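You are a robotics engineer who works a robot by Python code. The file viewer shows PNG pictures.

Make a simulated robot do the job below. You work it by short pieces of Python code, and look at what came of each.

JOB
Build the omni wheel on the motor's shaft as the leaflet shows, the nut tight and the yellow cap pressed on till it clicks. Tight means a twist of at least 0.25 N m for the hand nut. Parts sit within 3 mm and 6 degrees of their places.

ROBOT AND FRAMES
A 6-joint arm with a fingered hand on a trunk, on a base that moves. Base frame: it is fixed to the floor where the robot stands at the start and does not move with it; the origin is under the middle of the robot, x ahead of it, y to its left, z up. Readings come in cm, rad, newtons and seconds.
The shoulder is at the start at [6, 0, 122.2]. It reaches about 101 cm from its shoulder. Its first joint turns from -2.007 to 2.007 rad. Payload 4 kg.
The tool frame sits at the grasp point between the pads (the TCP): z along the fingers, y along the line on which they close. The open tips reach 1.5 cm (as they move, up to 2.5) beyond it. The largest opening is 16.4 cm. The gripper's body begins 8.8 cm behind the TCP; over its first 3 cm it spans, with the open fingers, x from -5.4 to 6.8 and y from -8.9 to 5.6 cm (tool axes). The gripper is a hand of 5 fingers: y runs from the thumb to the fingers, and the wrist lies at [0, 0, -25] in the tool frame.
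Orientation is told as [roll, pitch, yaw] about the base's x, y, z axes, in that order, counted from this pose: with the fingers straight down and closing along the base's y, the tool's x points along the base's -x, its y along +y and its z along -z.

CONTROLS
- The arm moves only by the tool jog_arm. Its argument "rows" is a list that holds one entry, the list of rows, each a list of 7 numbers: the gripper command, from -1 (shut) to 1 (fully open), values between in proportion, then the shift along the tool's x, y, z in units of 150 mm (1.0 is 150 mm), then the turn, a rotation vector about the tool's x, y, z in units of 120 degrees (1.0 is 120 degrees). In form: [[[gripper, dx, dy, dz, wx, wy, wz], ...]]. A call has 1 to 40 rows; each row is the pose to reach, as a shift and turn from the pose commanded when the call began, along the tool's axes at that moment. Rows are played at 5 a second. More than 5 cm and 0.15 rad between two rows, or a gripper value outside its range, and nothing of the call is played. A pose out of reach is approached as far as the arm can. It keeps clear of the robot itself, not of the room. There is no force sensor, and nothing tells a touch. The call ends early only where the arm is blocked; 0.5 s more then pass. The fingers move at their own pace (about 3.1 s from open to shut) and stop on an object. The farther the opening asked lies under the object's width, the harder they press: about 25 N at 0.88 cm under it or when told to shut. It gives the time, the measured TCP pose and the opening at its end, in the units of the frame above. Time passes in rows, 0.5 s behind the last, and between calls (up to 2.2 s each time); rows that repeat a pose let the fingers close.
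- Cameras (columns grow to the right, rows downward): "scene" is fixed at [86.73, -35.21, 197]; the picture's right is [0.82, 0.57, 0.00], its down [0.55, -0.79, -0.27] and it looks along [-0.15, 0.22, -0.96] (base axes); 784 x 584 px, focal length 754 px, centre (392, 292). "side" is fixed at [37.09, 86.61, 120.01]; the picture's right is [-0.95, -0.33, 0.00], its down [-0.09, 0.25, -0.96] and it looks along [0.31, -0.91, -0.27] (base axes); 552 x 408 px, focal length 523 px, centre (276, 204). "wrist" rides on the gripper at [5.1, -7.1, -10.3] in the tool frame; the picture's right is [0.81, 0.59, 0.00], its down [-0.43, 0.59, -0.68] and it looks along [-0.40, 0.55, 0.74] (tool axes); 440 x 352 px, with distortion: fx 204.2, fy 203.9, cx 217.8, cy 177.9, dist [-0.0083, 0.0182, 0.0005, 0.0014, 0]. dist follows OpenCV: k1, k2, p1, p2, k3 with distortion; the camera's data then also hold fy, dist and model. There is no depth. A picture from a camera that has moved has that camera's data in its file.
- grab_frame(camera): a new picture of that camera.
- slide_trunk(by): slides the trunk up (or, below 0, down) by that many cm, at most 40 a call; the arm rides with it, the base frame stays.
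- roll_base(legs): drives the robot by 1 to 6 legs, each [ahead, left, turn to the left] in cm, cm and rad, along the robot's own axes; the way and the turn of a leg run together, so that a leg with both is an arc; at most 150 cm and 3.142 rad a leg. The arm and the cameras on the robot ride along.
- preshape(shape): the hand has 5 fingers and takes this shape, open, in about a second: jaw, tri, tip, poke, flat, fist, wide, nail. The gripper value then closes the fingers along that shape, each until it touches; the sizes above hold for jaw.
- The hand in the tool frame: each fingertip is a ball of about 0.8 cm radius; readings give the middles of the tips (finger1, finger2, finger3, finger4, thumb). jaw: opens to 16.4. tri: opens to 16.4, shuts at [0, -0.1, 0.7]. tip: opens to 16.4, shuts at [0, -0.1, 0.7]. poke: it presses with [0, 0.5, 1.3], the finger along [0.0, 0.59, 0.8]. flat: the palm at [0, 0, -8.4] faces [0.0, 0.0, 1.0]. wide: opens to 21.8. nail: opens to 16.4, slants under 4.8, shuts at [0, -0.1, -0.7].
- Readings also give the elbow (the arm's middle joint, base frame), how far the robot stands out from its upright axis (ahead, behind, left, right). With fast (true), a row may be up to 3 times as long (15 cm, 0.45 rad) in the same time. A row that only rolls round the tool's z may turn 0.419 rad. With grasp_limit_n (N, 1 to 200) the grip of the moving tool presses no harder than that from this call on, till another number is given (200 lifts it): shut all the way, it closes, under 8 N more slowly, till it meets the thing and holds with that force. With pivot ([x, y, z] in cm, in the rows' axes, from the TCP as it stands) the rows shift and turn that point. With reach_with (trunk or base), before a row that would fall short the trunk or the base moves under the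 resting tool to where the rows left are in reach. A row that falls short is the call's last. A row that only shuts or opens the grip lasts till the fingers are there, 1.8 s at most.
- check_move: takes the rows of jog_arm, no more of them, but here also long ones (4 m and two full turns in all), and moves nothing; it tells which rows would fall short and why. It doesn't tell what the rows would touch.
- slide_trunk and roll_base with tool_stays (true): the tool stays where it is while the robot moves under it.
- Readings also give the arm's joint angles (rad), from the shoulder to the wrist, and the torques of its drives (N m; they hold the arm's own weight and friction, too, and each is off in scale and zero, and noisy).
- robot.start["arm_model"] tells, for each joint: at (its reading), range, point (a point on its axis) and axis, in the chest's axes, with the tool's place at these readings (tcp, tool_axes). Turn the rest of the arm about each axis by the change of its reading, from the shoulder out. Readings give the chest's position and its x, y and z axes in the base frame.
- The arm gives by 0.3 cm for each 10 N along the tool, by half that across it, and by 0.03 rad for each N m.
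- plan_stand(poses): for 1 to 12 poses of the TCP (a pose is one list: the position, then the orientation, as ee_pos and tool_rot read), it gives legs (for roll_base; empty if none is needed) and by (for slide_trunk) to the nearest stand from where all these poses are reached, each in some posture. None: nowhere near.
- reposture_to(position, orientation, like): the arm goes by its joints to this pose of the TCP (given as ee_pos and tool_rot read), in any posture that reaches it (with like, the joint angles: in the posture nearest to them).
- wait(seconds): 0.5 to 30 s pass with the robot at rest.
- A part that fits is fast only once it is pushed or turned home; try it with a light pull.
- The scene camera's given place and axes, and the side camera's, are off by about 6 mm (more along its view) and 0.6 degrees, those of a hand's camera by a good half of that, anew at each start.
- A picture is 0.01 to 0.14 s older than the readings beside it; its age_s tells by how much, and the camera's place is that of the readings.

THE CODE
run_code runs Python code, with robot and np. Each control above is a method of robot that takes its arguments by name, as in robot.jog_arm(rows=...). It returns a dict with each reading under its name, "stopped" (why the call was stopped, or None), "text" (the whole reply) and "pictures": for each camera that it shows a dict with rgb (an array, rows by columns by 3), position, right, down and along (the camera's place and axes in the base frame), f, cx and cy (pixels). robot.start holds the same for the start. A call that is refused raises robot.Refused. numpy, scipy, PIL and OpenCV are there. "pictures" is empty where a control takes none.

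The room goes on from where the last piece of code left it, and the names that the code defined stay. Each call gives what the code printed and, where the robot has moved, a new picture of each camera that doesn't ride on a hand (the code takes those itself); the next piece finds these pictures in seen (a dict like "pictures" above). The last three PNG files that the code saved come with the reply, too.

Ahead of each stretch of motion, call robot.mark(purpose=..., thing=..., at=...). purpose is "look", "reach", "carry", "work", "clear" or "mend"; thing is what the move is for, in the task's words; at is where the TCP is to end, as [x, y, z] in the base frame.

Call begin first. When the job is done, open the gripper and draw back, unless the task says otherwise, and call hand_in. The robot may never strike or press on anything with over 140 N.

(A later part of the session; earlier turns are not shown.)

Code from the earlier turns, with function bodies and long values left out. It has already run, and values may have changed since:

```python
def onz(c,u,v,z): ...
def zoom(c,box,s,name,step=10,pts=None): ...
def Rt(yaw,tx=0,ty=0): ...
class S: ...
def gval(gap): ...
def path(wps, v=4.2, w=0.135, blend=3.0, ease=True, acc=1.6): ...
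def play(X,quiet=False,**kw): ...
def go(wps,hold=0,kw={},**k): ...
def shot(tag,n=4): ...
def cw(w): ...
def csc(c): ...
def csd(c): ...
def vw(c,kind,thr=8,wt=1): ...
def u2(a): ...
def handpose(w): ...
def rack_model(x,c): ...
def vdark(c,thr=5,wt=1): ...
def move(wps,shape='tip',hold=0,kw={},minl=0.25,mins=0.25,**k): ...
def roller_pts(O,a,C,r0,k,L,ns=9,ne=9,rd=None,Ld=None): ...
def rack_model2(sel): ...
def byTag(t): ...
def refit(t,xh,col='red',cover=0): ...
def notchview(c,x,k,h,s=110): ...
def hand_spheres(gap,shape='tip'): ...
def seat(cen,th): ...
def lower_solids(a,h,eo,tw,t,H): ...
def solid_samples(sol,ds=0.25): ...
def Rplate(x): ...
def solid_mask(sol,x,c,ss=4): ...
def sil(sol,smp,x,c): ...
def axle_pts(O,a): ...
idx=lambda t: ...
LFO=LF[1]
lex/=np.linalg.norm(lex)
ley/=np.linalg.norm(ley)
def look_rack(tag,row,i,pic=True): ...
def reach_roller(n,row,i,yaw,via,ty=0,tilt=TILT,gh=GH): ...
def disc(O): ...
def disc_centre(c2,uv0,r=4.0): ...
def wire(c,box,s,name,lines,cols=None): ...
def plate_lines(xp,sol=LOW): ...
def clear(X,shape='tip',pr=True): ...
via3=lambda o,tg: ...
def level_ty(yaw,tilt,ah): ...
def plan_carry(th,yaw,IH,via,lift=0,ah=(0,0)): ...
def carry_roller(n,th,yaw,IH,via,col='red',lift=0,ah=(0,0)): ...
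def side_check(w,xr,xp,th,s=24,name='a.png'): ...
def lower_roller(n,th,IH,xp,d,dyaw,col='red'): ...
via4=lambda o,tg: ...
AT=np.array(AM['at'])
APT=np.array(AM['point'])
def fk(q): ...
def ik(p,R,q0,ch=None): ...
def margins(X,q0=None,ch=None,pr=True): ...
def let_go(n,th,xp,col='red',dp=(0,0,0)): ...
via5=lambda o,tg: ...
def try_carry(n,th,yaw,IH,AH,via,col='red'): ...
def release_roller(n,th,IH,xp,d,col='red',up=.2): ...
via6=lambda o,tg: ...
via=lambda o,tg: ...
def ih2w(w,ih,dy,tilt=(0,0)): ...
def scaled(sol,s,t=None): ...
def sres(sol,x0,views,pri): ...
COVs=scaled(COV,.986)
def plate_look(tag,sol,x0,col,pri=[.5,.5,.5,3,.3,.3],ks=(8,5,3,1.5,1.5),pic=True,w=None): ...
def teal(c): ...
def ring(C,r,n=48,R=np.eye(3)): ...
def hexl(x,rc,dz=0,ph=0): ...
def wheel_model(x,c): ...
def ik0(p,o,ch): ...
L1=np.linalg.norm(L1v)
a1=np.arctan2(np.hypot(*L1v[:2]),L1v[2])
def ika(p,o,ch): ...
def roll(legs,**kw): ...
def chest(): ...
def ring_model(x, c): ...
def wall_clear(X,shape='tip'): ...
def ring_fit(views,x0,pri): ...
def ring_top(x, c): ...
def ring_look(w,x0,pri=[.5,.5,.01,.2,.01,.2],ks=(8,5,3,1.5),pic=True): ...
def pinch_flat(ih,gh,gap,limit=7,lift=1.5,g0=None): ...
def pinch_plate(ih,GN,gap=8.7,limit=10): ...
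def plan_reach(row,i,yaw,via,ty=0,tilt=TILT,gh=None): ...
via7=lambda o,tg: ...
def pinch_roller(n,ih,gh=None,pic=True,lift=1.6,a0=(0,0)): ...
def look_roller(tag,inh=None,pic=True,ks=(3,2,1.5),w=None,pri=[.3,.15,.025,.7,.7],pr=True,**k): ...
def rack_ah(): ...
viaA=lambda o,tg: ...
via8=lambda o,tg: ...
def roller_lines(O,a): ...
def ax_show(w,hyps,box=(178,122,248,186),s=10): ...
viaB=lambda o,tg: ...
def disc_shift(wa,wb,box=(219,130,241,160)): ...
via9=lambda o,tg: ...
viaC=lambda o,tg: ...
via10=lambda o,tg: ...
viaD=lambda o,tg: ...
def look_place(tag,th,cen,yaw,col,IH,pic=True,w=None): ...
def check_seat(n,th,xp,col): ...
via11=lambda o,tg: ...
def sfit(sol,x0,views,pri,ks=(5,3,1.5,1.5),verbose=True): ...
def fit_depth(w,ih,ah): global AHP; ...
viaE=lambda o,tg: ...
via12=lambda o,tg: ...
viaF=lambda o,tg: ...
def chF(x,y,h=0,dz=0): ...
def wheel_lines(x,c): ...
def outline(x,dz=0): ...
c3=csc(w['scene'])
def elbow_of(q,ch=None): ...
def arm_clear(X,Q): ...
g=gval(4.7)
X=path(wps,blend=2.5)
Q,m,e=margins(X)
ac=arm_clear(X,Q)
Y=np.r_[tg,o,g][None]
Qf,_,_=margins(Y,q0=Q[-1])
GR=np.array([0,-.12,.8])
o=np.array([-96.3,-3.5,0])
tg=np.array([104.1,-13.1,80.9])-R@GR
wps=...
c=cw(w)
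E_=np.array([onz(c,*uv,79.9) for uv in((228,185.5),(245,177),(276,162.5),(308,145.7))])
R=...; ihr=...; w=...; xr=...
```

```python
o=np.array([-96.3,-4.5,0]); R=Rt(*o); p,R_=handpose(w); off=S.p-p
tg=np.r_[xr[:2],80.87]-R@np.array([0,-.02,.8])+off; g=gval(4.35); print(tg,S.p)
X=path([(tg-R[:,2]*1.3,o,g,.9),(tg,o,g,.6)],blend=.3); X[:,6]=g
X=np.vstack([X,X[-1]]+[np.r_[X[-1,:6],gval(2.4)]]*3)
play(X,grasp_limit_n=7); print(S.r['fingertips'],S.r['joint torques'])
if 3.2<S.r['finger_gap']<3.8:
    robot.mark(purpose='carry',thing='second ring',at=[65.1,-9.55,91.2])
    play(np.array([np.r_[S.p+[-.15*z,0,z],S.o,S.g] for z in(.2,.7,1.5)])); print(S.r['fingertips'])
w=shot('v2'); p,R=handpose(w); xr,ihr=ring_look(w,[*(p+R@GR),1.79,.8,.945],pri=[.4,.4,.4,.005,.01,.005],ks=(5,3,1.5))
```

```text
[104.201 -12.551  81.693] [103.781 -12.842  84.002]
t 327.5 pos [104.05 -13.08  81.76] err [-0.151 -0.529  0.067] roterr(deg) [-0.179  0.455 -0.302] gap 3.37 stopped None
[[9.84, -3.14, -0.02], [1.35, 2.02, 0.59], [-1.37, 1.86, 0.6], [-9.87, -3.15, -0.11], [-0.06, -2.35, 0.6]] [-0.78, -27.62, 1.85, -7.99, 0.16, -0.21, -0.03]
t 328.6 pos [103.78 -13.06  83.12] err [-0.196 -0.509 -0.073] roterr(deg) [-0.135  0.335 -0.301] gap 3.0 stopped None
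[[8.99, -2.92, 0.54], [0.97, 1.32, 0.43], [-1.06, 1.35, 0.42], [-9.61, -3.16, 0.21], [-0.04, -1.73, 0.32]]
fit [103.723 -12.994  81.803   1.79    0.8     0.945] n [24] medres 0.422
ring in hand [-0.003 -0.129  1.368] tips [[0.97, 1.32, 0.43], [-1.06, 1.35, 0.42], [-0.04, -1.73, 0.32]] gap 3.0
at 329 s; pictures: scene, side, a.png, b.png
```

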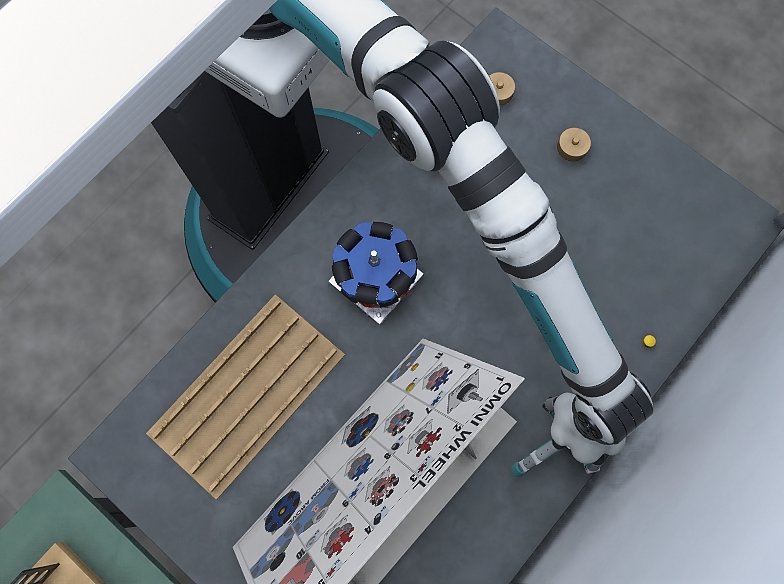

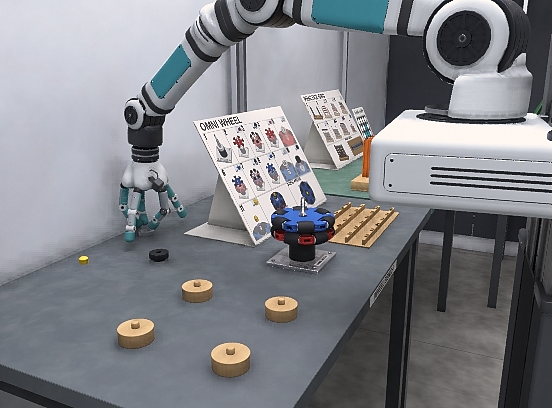

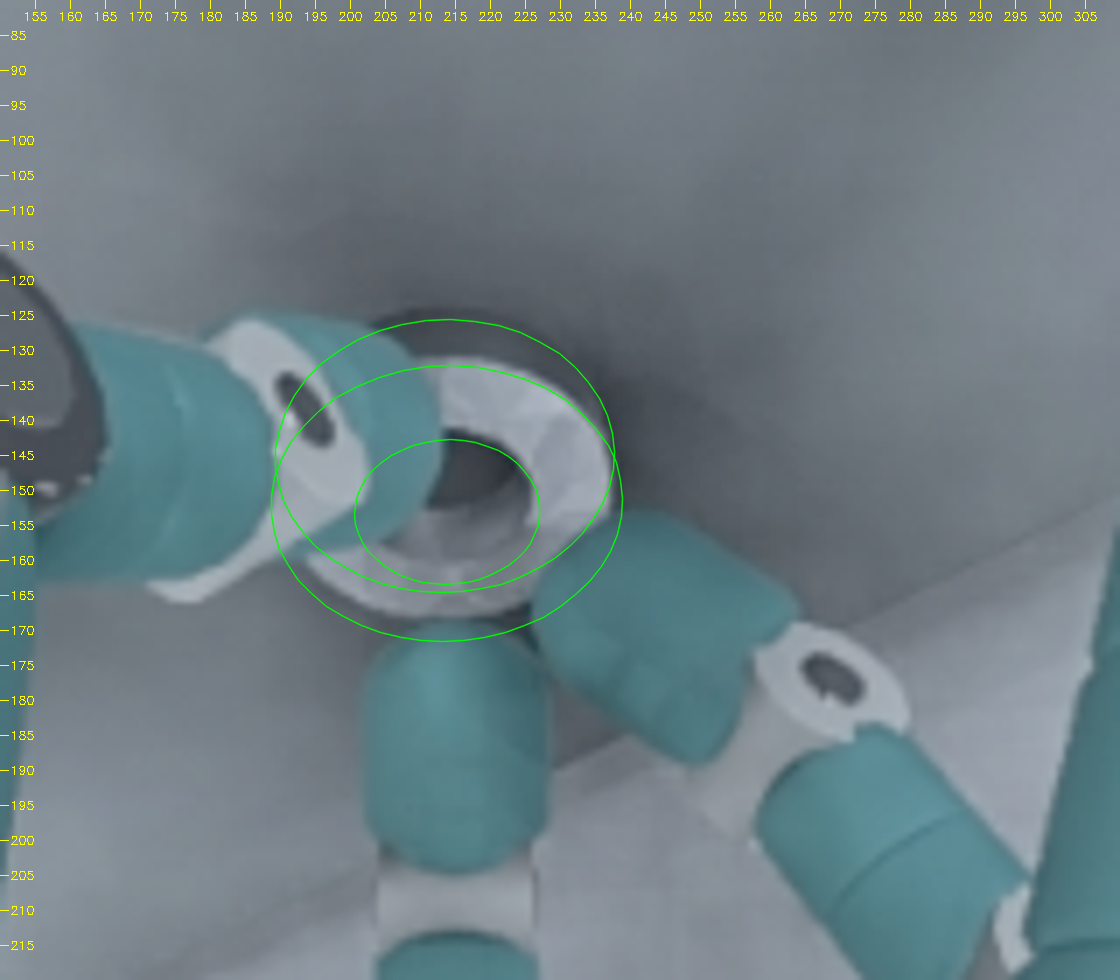

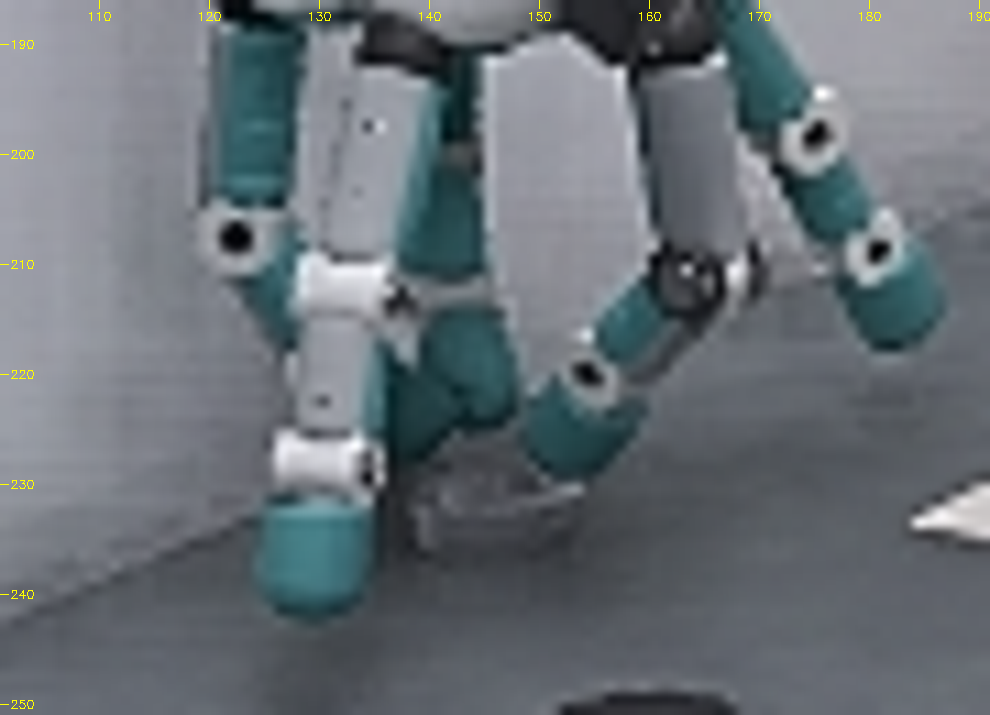

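```python
w=shot('v3'); xr,ihr=ring_look(w,[104.1,-13.0,80.85,1.79,.8,.945],pri=[.5,.5,.01,.01,.01,.01],ks=(6,4,2,1.5))
print(handpose(w)[0],S.p)
for t in ('w1d','w1e','w1f'):
    v=byTag(t); print(t,handpose(v)[0],v['tips'][[1,2,4]].tolist())
```

```text
fit [104.13  -13.361  80.851   1.803   0.8     0.947] n [65] medres 0.111
ring in hand [-0.318  0.249  2.35 ] tips [[0.97, 1.32, 0.43], [-1.06, 1.35, 0.42], [-0.04, -1.73, 0.32]] gap 3.0
[103.754 -12.991  83.176] [103.976 -12.551  83.193]
w1d [99.096  8.282 83.855] [[2.08, 2.83, 0.7], [-1.99, 2.82, 0.71], [-0.03, -3.45, 0.67]]
w1e [99.074  8.282 82.993] [[1.39, 1.94, 0.59], [-1.42, 2.08, 0.59], [-0.04, -2.3, 0.66]]
w1f [65.075 -9.597 95.68 ] [[1.39, 1.94, 0.59], [-1.42, 1.89, 0.61], [-0.04, -2.3, 0.66]]
at 329 s; pictures: a.png, b.png
```

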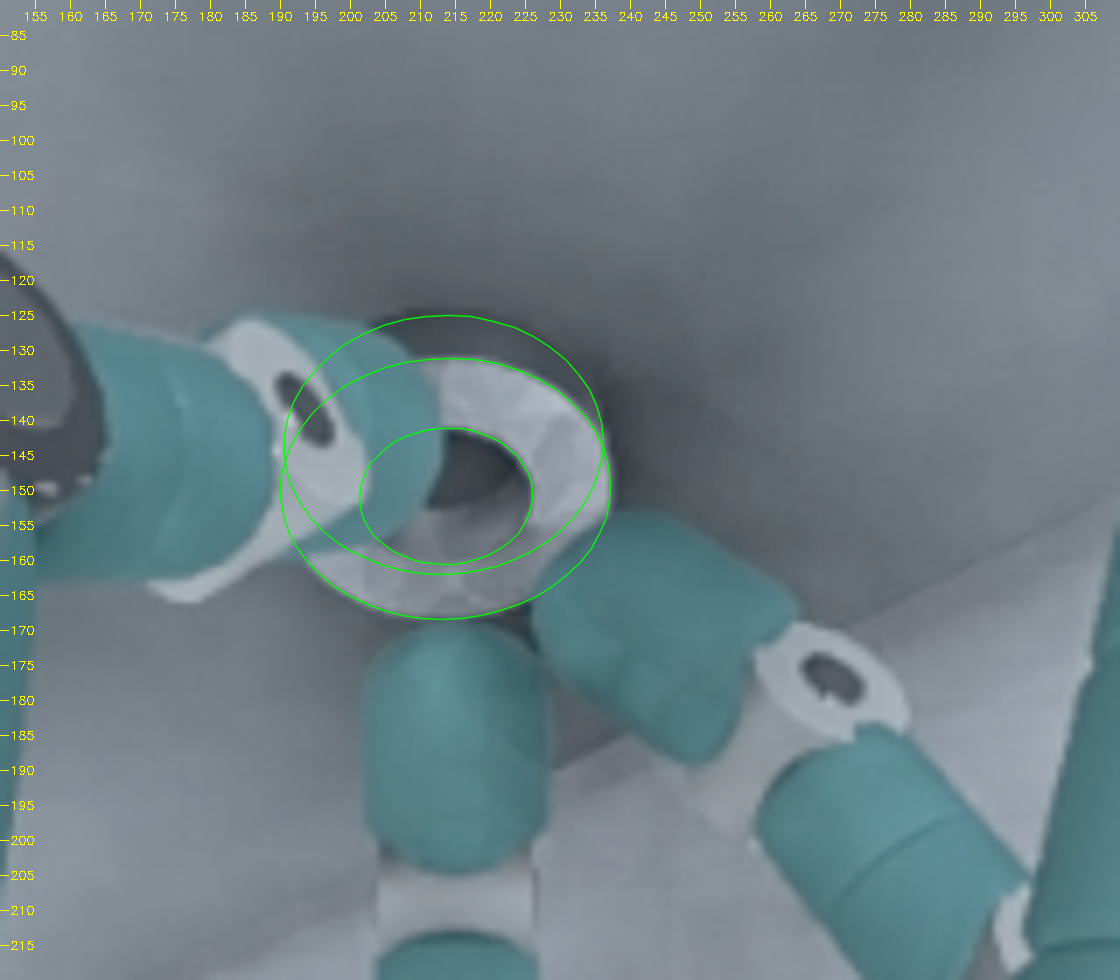

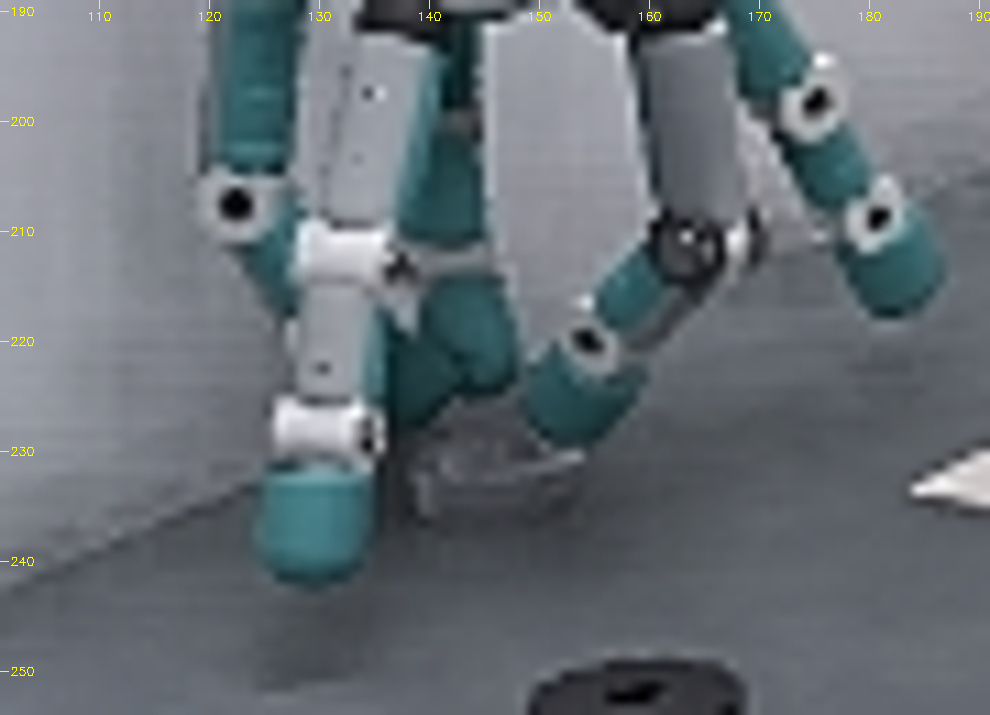

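```python
p,R_=handpose(w); off=np.r_[(S.p-p)[:2],0]; cen=np.r_[xr[:2],0]+off; g=gval(4.35); away=-u2(-6.3)
o1=np.array([-96.3,-3.5,0]); o2=np.array([-96.3,0,0])
A=cen+.05*away+[0,0,81.82]; B=cen+.75*away+[0,0,81.53]
robot.mark(purpose='mend',thing='second ring',at=list(map(float,B)))
X=[np.r_[S.p,S.o,g],np.r_[A+[-.1,0,1.2],o1,g],np.r_[A+[-.04,0,.65],o1,g],np.r_[A+[0,0,.25],o1,g],np.r_[A,o1,g]]
X+=[np.r_[A+(B-A)*f,o1+(o2-o1)*f,g] for f in(.33,.66,1,1)]+[np.r_[B,o2,gval(2.4)]]*3
play(np.array(X),grasp_limit_n=7); print(S.r['fingertips'],S.r['joint torques'])
w=shot('v4'); p,R=handpose(w); print(p); xr,ihr=ring_look(w,[*(p+R@[0,-.12,0])[:2],80.88,1.79,.8,.945],pri=[.4,.4,.01,.01,.01,.01],ks=(5,3,1.5))
```

```text
t 333.0 pos [103.34 -13.34  81.58] err [-0.266 -0.501  0.05 ] roterr(deg) [-0.171  0.019 -0.301] gap 3.21 stopped None
[[9.87, -3.17, -0.03], [1.36, 1.9, 0.6], [-1.46, 1.95, 0.58], [-9.93, -3.21, -0.02], [0.06, -2.25, 0.61]] [-1.47, -27.0, 1.51, -7.44, 0.17, 0.07, -0.07]
[103.444 -13.38   81.568]
fit [103.488 -13.38   80.88    1.791   0.8     0.945] n [84] medres 0.055
ring in hand [0.007 0.044 0.688] tips [[1.36, 1.9, 0.6], [-1.46, 1.95, 0.58], [0.06, -2.25, 0.61]] gap 3.21
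at 333 s; pictures: scene, side, a.png, b.png
```

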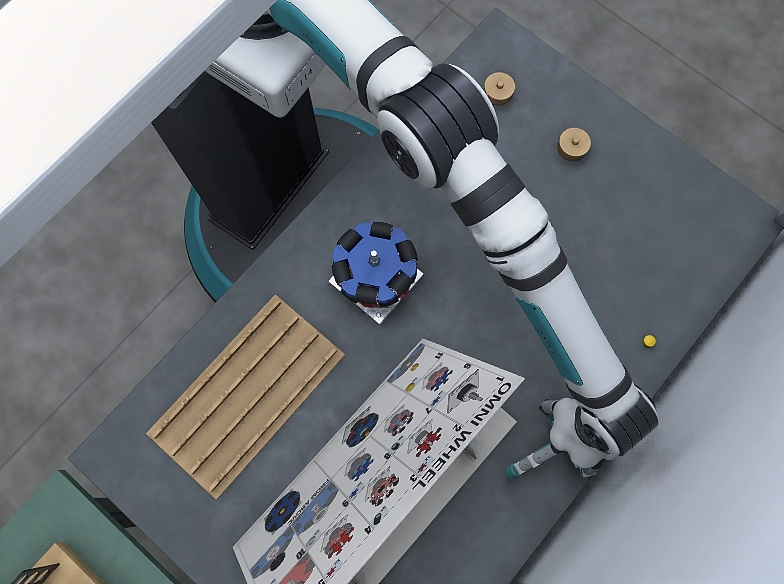

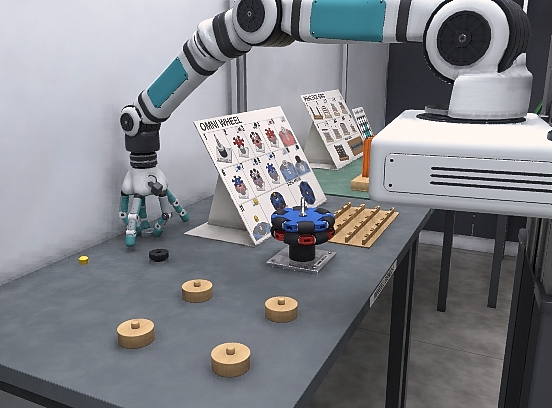

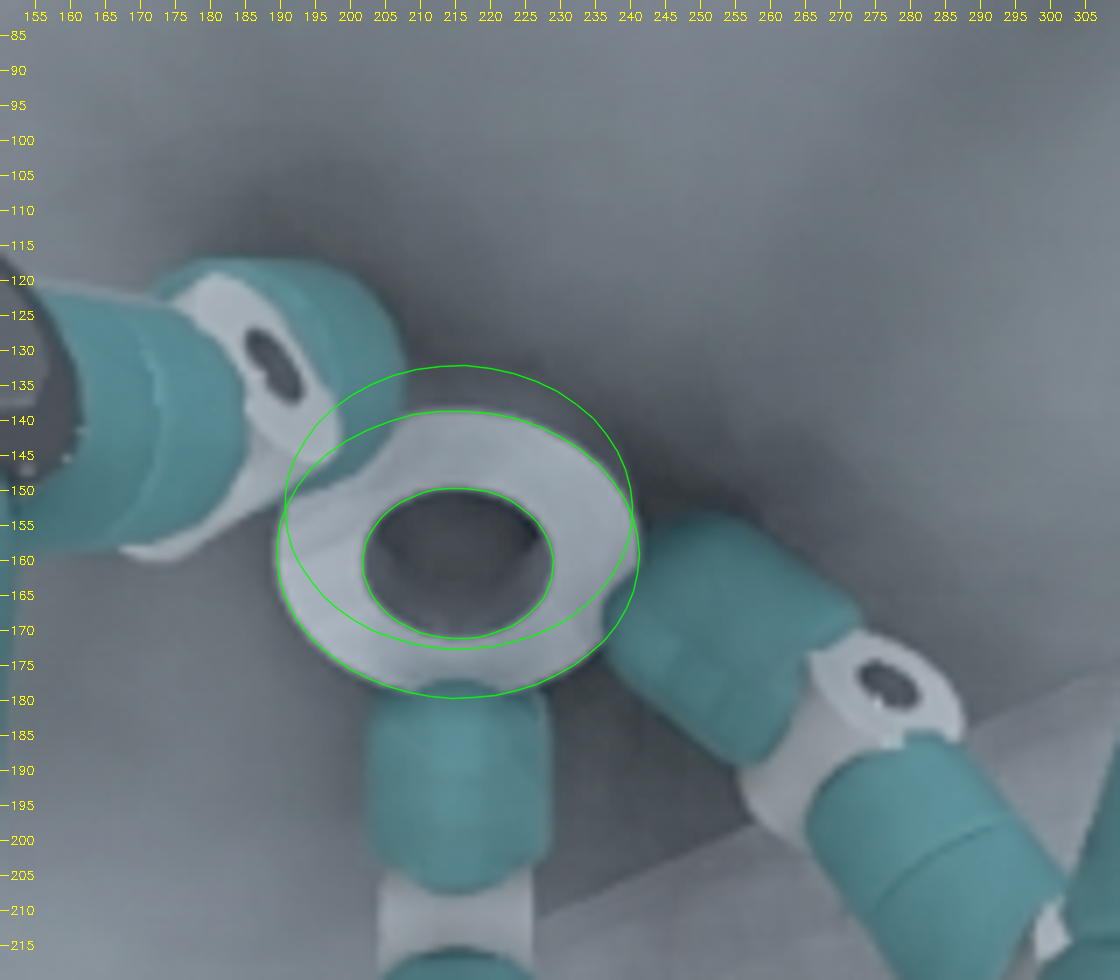

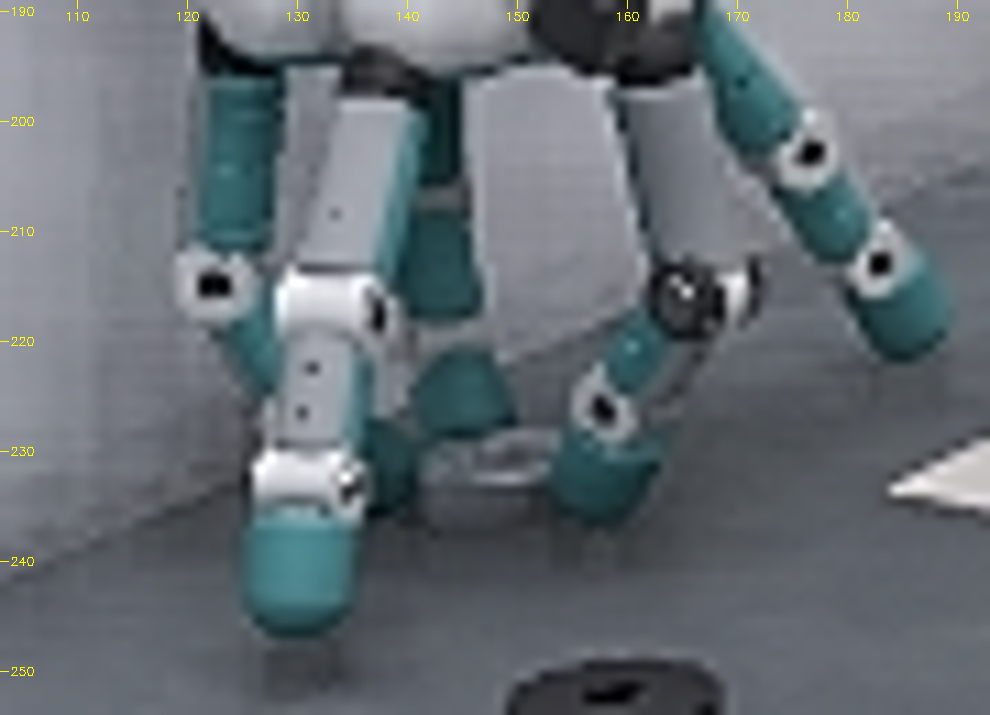

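```python
robot.mark(purpose='carry',thing='second ring',at=[65.1,-9.55,91.2])
play(np.array([np.r_[S.p+[0,0,z],S.o,S.g] for z in(.15,.5,1.2)])); print(S.r['fingertips'])
w=shot('v5'); p,R=handpose(w); xr,ihr=ring_look(w,[*(p+R@ihr),1.79,.8,.945],pri=[.4,.4,.4,.005,.01,.005],ks=(4,2,1.5))
v=byTag('w1e'); p1,R1=handpose(v); ring_look(v,[*(p1+R1@[0,0,.75]),1.79,.8,.945],pri=[.4,.4,.4,.005,.01,.005],ks=(4,2,1.5),pic=False)
```

```text
t 334.1 pos [103.48 -13.28  82.87] err [-0.126 -0.441  0.14 ] roterr(deg) [-0.158  0.133 -0.301] gap 3.16 stopped None
[[8.85, -2.83, 0.52], [1.36, 1.9, 0.6], [-1.36, 1.86, 0.69], [-9.57, -3.07, 0.15], [0.06, -2.25, 0.61]]
fit [103.603 -13.253  82.092   1.789   0.8     0.947] n [71] medres 0.093
ring in hand [0.005 0.059 0.711] tips [[1.36, 1.9, 0.6], [-1.36, 1.86, 0.69], [0.06, -2.25, 0.61]] gap 3.16
fit [99.105  8.286 82.293  1.79   0.8    0.946] n [86] medres 0.088
ring in hand [-0.004  0.033  0.7  ] tips [[1.39, 1.94, 0.59], [-1.42, 2.08, 0.59], [-0.04, -2.3, 0.66]] gap 3.16
at 334 s; pictures: scene, side, a.png, b.png
```

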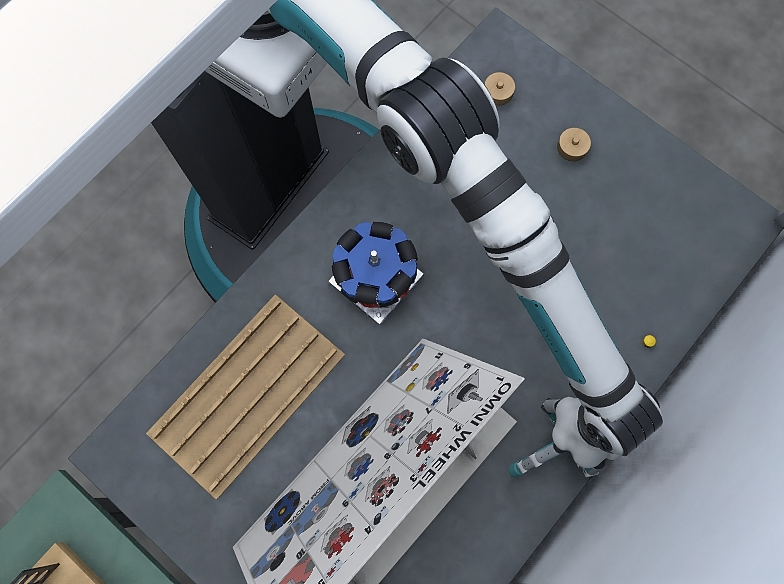

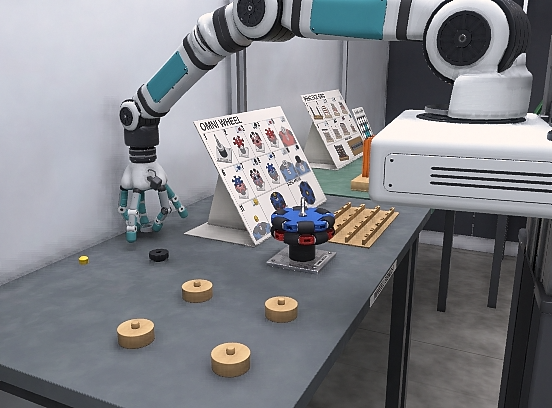

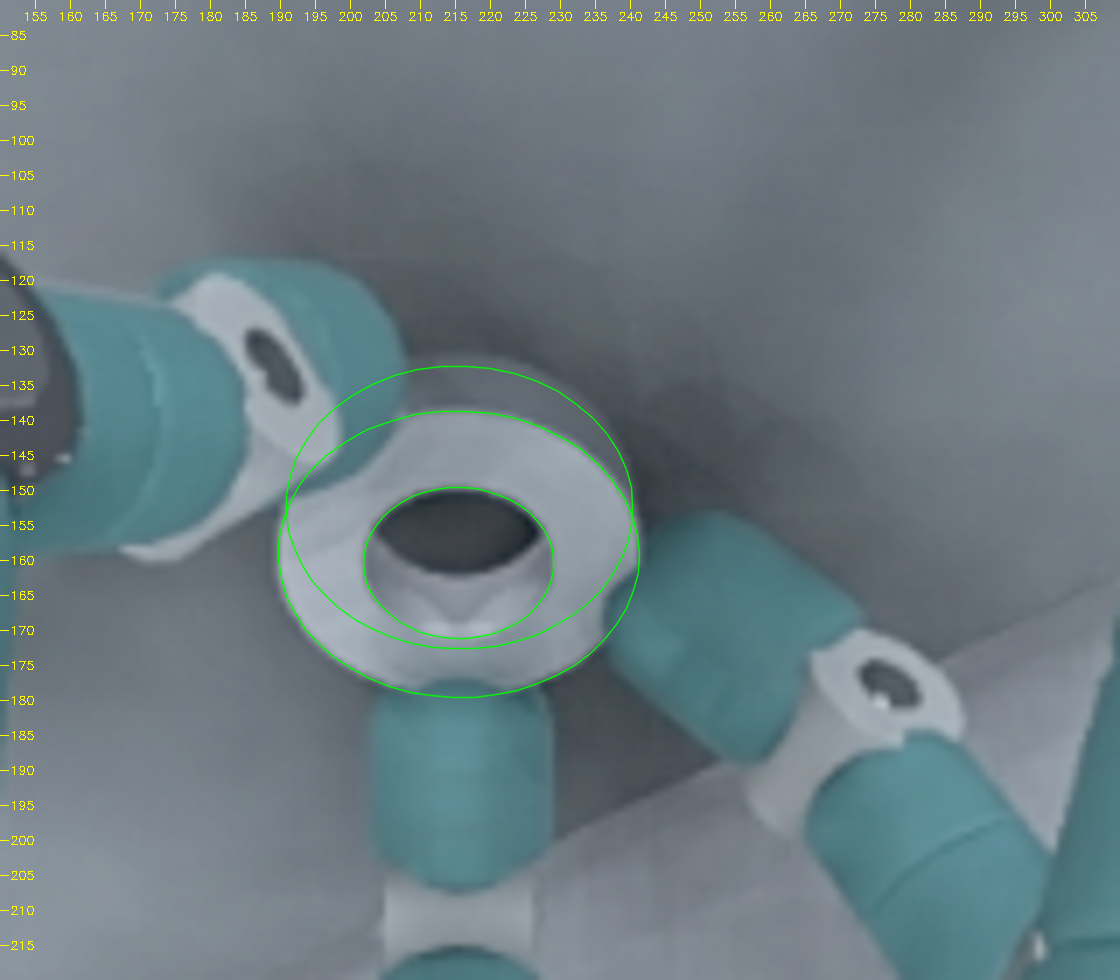

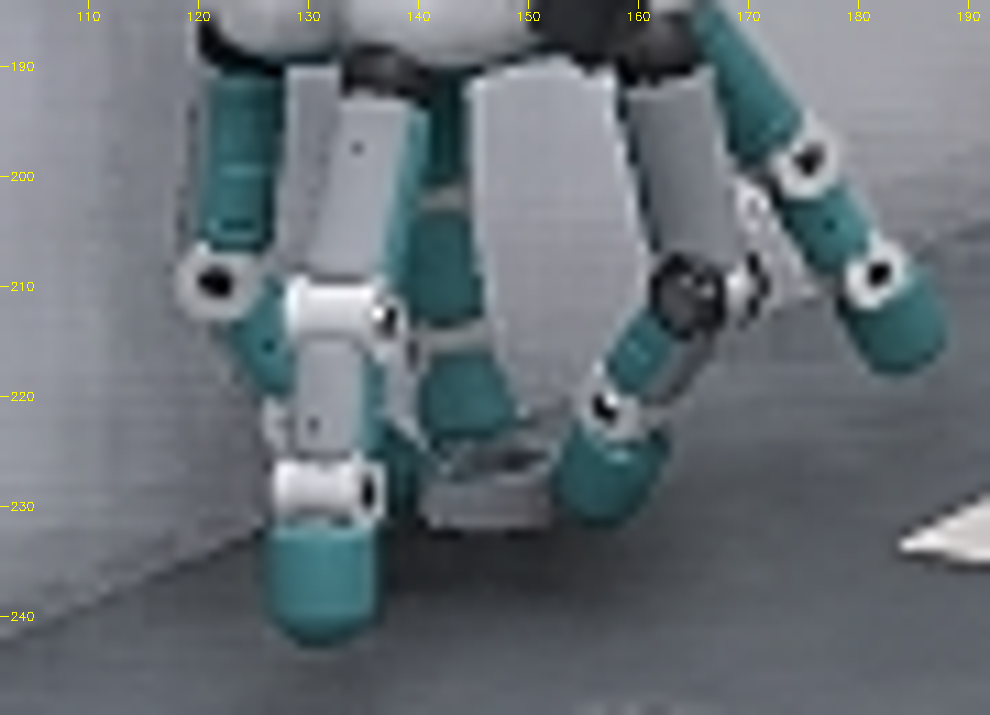

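```python
IHR=ihr.copy(); o=np.array([-96.3,0,0]); R=Rt(*o); tg=np.array([65.08,-9.54,94.75])-R@IHR+[.12,.3,0]
wps=[(S.p+[-1.2,1.5,4],o,S.g),(np.array([99,.5,92.5]),o,S.g),(np.array([79,1,97.]),o,S.g),(tg+[1,.6,1.3],o,S.g),(tg,o,S.g,1.0)]
X=path(wps,v=3.8,acc=1.0,blend=2.2); cl=clear(X,'hold'); Q,m,e=margins(X); print(arm_clear(X,Q).min(),wall_clear(X))
if cl[0]>2 and m>.05:
    move(wps,'hold',v=3.8,acc=1.0,blend=2.2,mins=.1)
    w=shot('v6'); p,R=handpose(w); xr,ihr=ring_look(w,[*(p+R@IHR),1.79,.8,.945],pri=[.1,.1,.1,.005,.01,.005],ks=(2,1.5))
    c=cw(w); xc,pp=sfit(COVs,[65.07,-9.5,89.58,22.4,0,0],[vw(c,'blue')],[.5,.5,.03,3,.03,.03],ks=(4,2,1.5,1.5))
    wire(c,(150,80,310,220),7,'a.png',[ring(xr[:3],1.79),ring(np.r_[xr[:2],93.2],.5),ring(np.r_[xr[:2],89.6],.9)]);
```

```text
rows 18 clear: leaflet 3.7 shaft 1.4 table 1.9 wheel 3.6 (row 17; inner rows 5.0)
joint margins [1.45 0.55 9.   0.12 2.86 0.46 2.6 ] max step [0.08 0.1  0.   0.16 0.   0.06 0.08] ik err 0.00 end [ 0.51  0.25  0.    2.45  0.    0.44 -0.4 ]
4.397128072787144 1.1218590995167563
rows 18 clear: leaflet 3.7 shaft 1.4 table 1.9 wheel 3.6 (row 17; inner rows 5.0)
t 338.8 pos [64.7  -9.61 95.42] err [-0.441 -0.371 -0.041] roterr(deg) [-0.158  0.133 -0.301] gap 3.17 stopped None
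fit [64.757 -9.559 94.708  1.79   0.8    0.945] n [81] medres 0.073
ring in hand [0.004 0.046 0.686] tips [[1.36, 1.9, 0.6], [-1.38, 1.95, 0.56], [0.06, -2.25, 0.61]] gap 3.17
sfit [64.953 -9.515 89.58  22.417  0.     0.   ] bias -0.24 n [167] medres 0.262
at 339 s; pictures: scene, side, b.png, a.png
```

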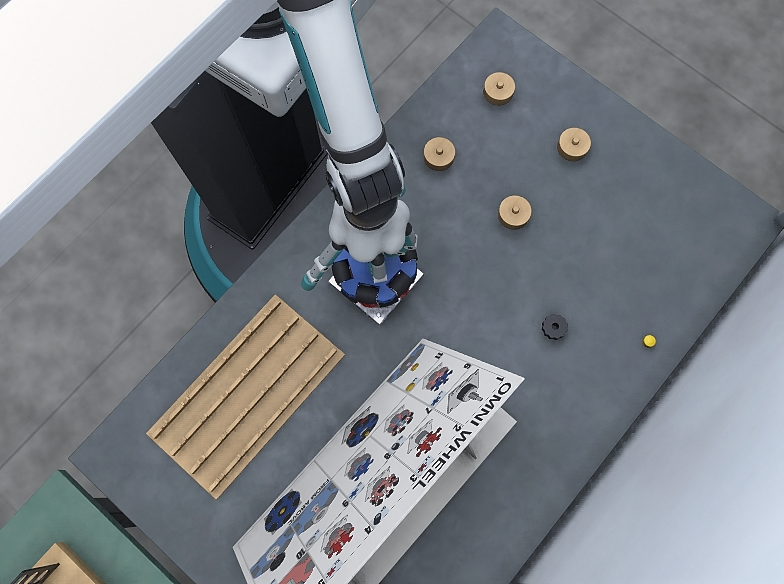

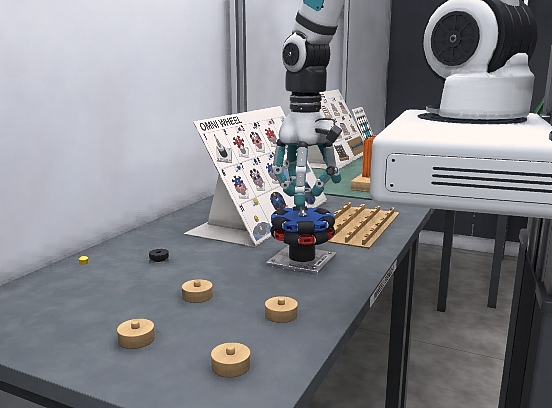

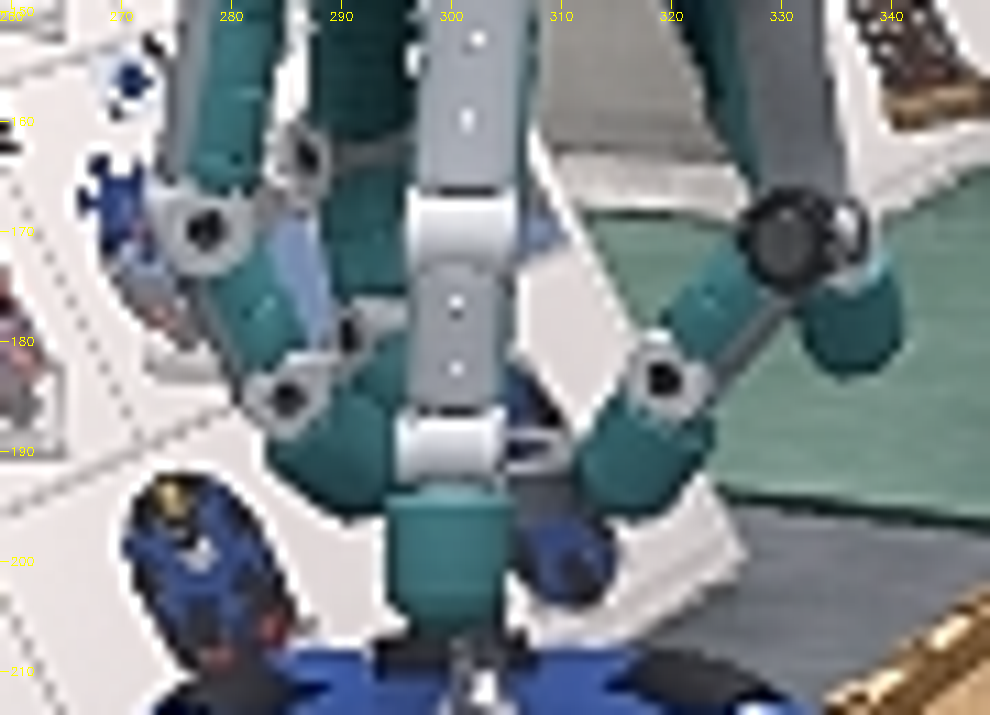

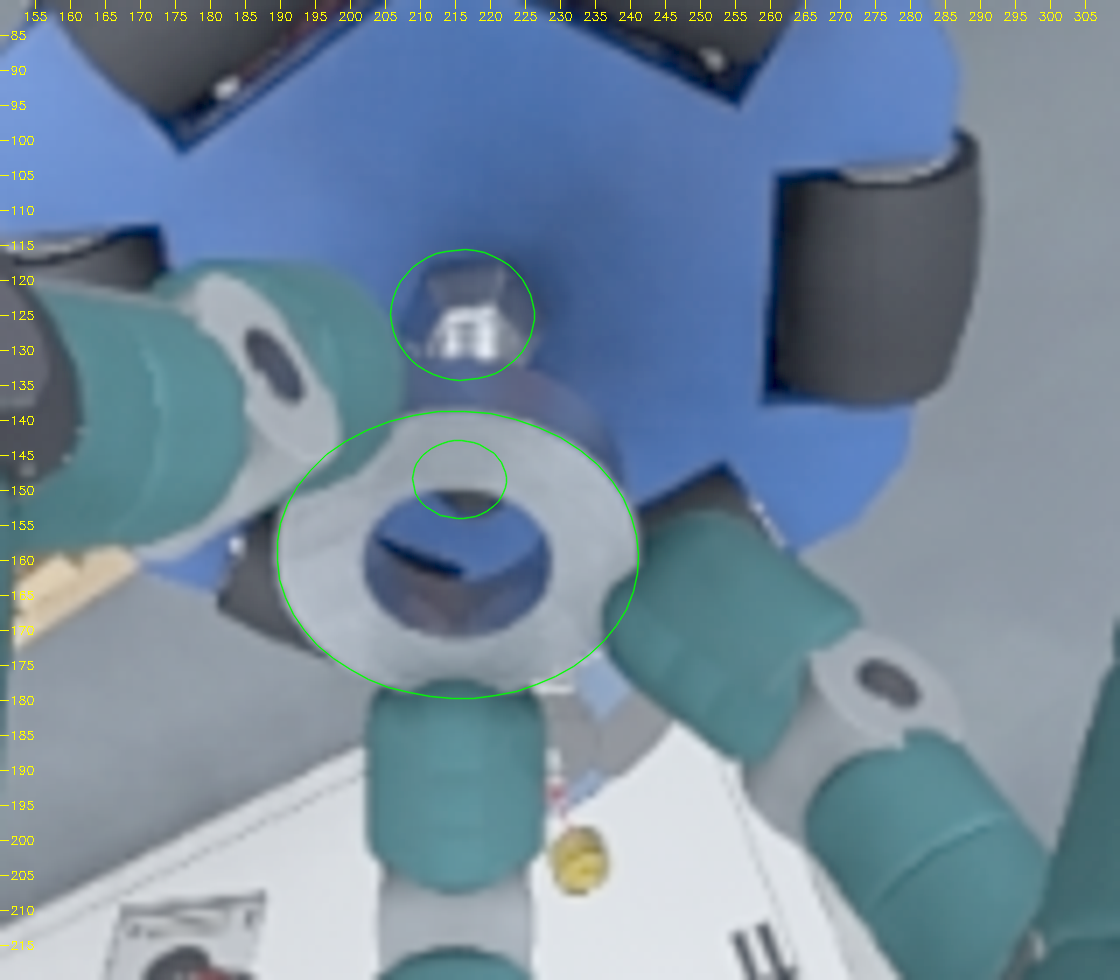

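```python
p1=S.p+[.15,.02,0]
go([(p1+[0,0,-.3],S.o,S.g,.8),(np.r_[p1[:2],92.1],S.o,S.g,1.0)],blend=.3)
w=shot('v7'); p,R=handpose(w); xr,ihr=ring_look(w,[*(p+R@IHR),1.79,.8,.945],pri=[.1,.1,.1,.005,.01,.005],ks=(2,1.5))
c=cw(w); xc,pp=sfit(COVs,[65.0,-9.5,89.58,22.4,0,0],[vw(c,'blue')],[.5,.5,.03,3,.03,.03],ks=(4,2,1.5,1.5))
wire(c,(175,120,255,200),12,'a.png',[ring(xr[:3],.945),ring(np.r_[xr[:2],93.2],.42),ring(xr[:3],.5)]);
```

```text
t 339.9 pos [65.04 -9.75 91.93] err [-0.251 -0.531 -0.17 ] roterr(deg) [-0.158  0.133 -0.301] gap 3.17 stopped None
fit [65.081 -9.735 91.305  1.79   0.8    0.946] n [73] medres 0.075
ring in hand [0.011 0.035 0.667] tips [[1.36, 1.9, 0.6], [-1.38, 1.95, 0.56], [0.06, -2.25, 0.61]] gap 3.17
sfit [64.992 -9.548 89.58  22.557  0.     0.   ] bias -0.52 n [140] medres 0.22
at 340 s; pictures: scene, side, b.png, a.png
```

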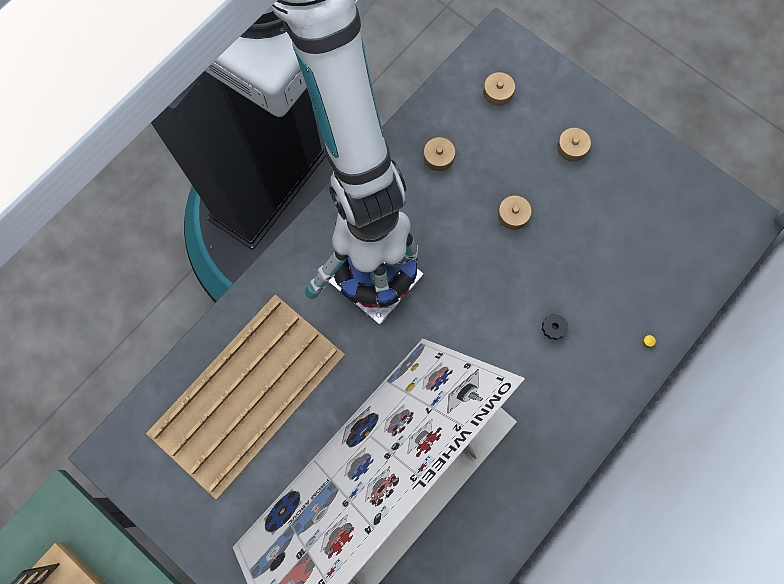

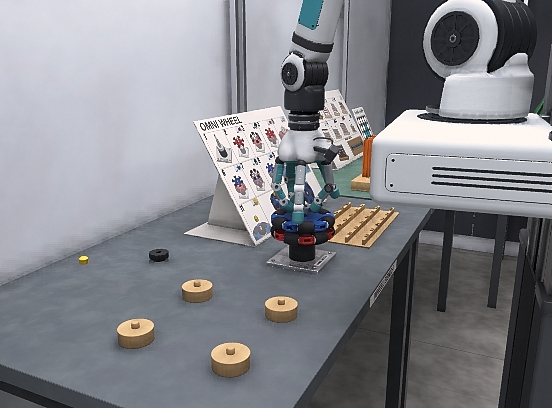

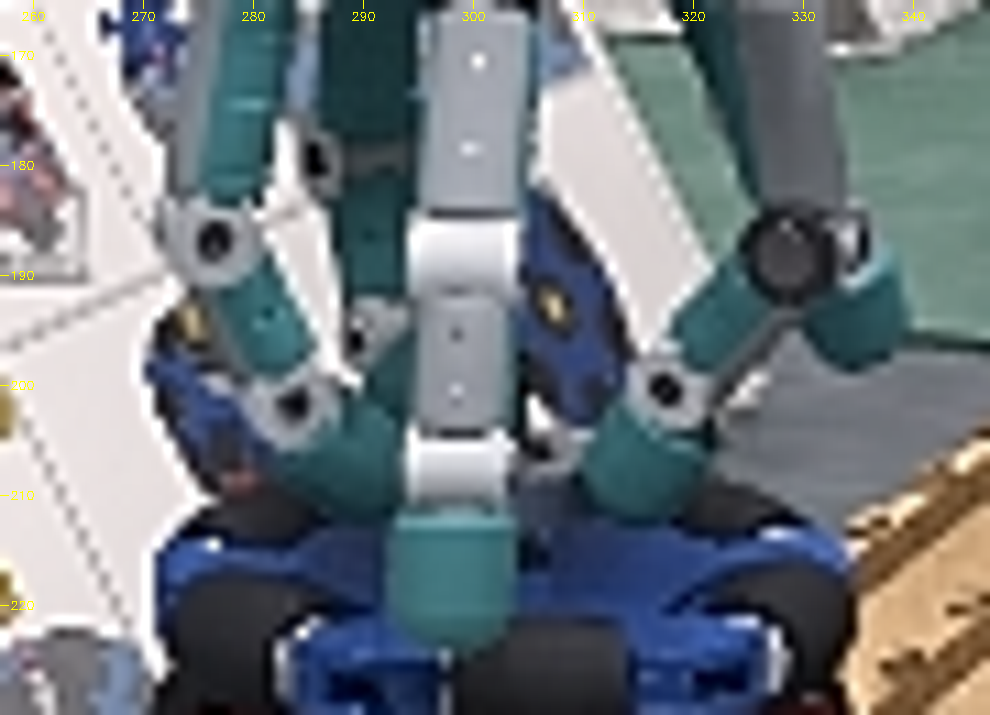

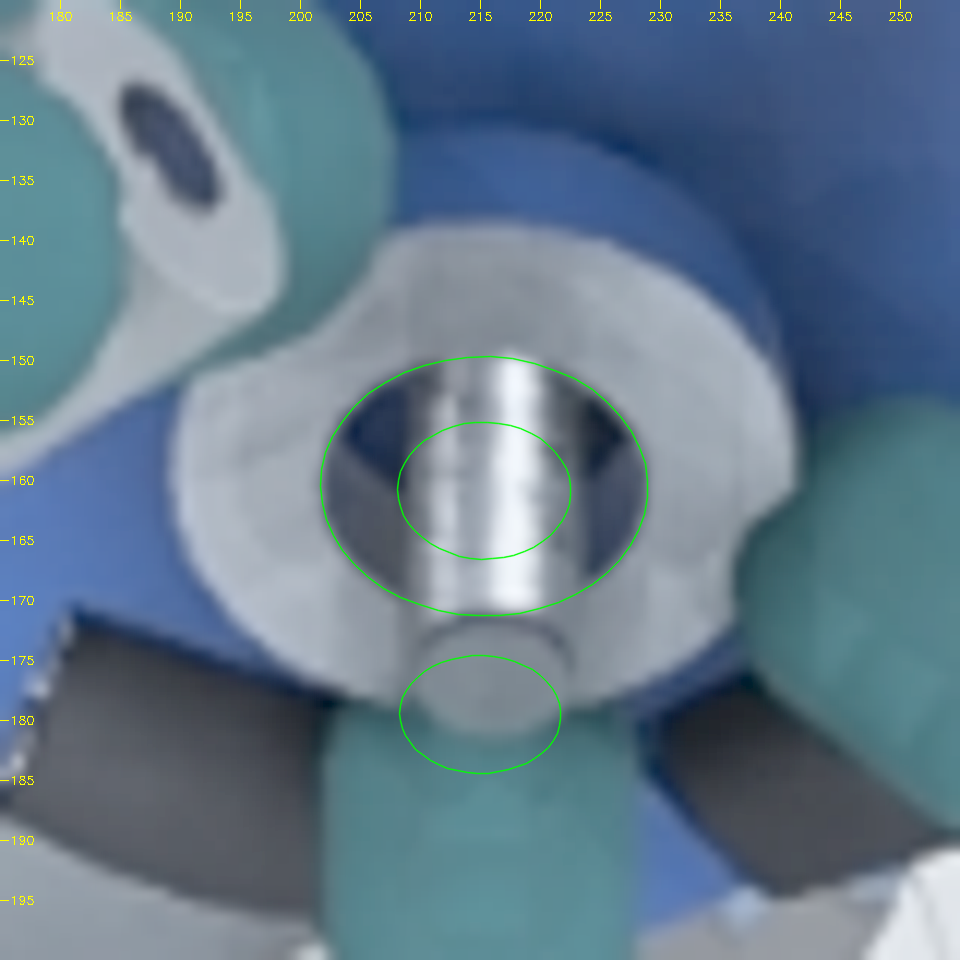

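```python
p1=S.p+[-.1,.2,0]
go([(p1+[0,0,-.15],S.o,S.g,.4),(np.r_[p1[:2],91.33],S.o,S.g,.4)],blend=.2)
robot.mark(purpose='clear',thing='second ring',at=list(map(float,S.p+[0,0,4.2])))
g=gval(4.8); play(np.array([np.r_[S.p,S.o,g]]+[np.r_[S.p+[0,0,z],S.o,g] for z in(.5,1.6,3.0,4.2)]))
w=shot('v8'); xr,ihr=ring_look(w,[65.03,-9.54,90.4,1.79,.8,.945],pri=[.3,.3,.3,.005,.01,.005],ks=(4,2,1.5)); zoom(csd(w['side']),(260,170,350,255),10,'b.png');
```

```text
t 340.8 pos [65.07 -9.52 91.31] err [-0.121 -0.501 -0.02 ] roterr(deg) [-0.158  0.133 -0.301] gap 3.19 stopped None
t 343.2 pos [64.94 -9.26 95.4 ] err [-0.251 -0.241 -0.13 ] roterr(deg) [-0.171  0.019 -0.301] gap 4.67 stopped None
fit [64.955 -9.407 90.539  1.791  0.8    0.945] n [77] medres 0.063
ring in hand [-0.134  0.019  4.893] tips [[1.89, 2.61, 0.8], [-1.88, 2.53, 0.67], [0.01, -3.15, 0.61]] gap 4.67
at 343 s; pictures: scene, side, a.png, b.png
```

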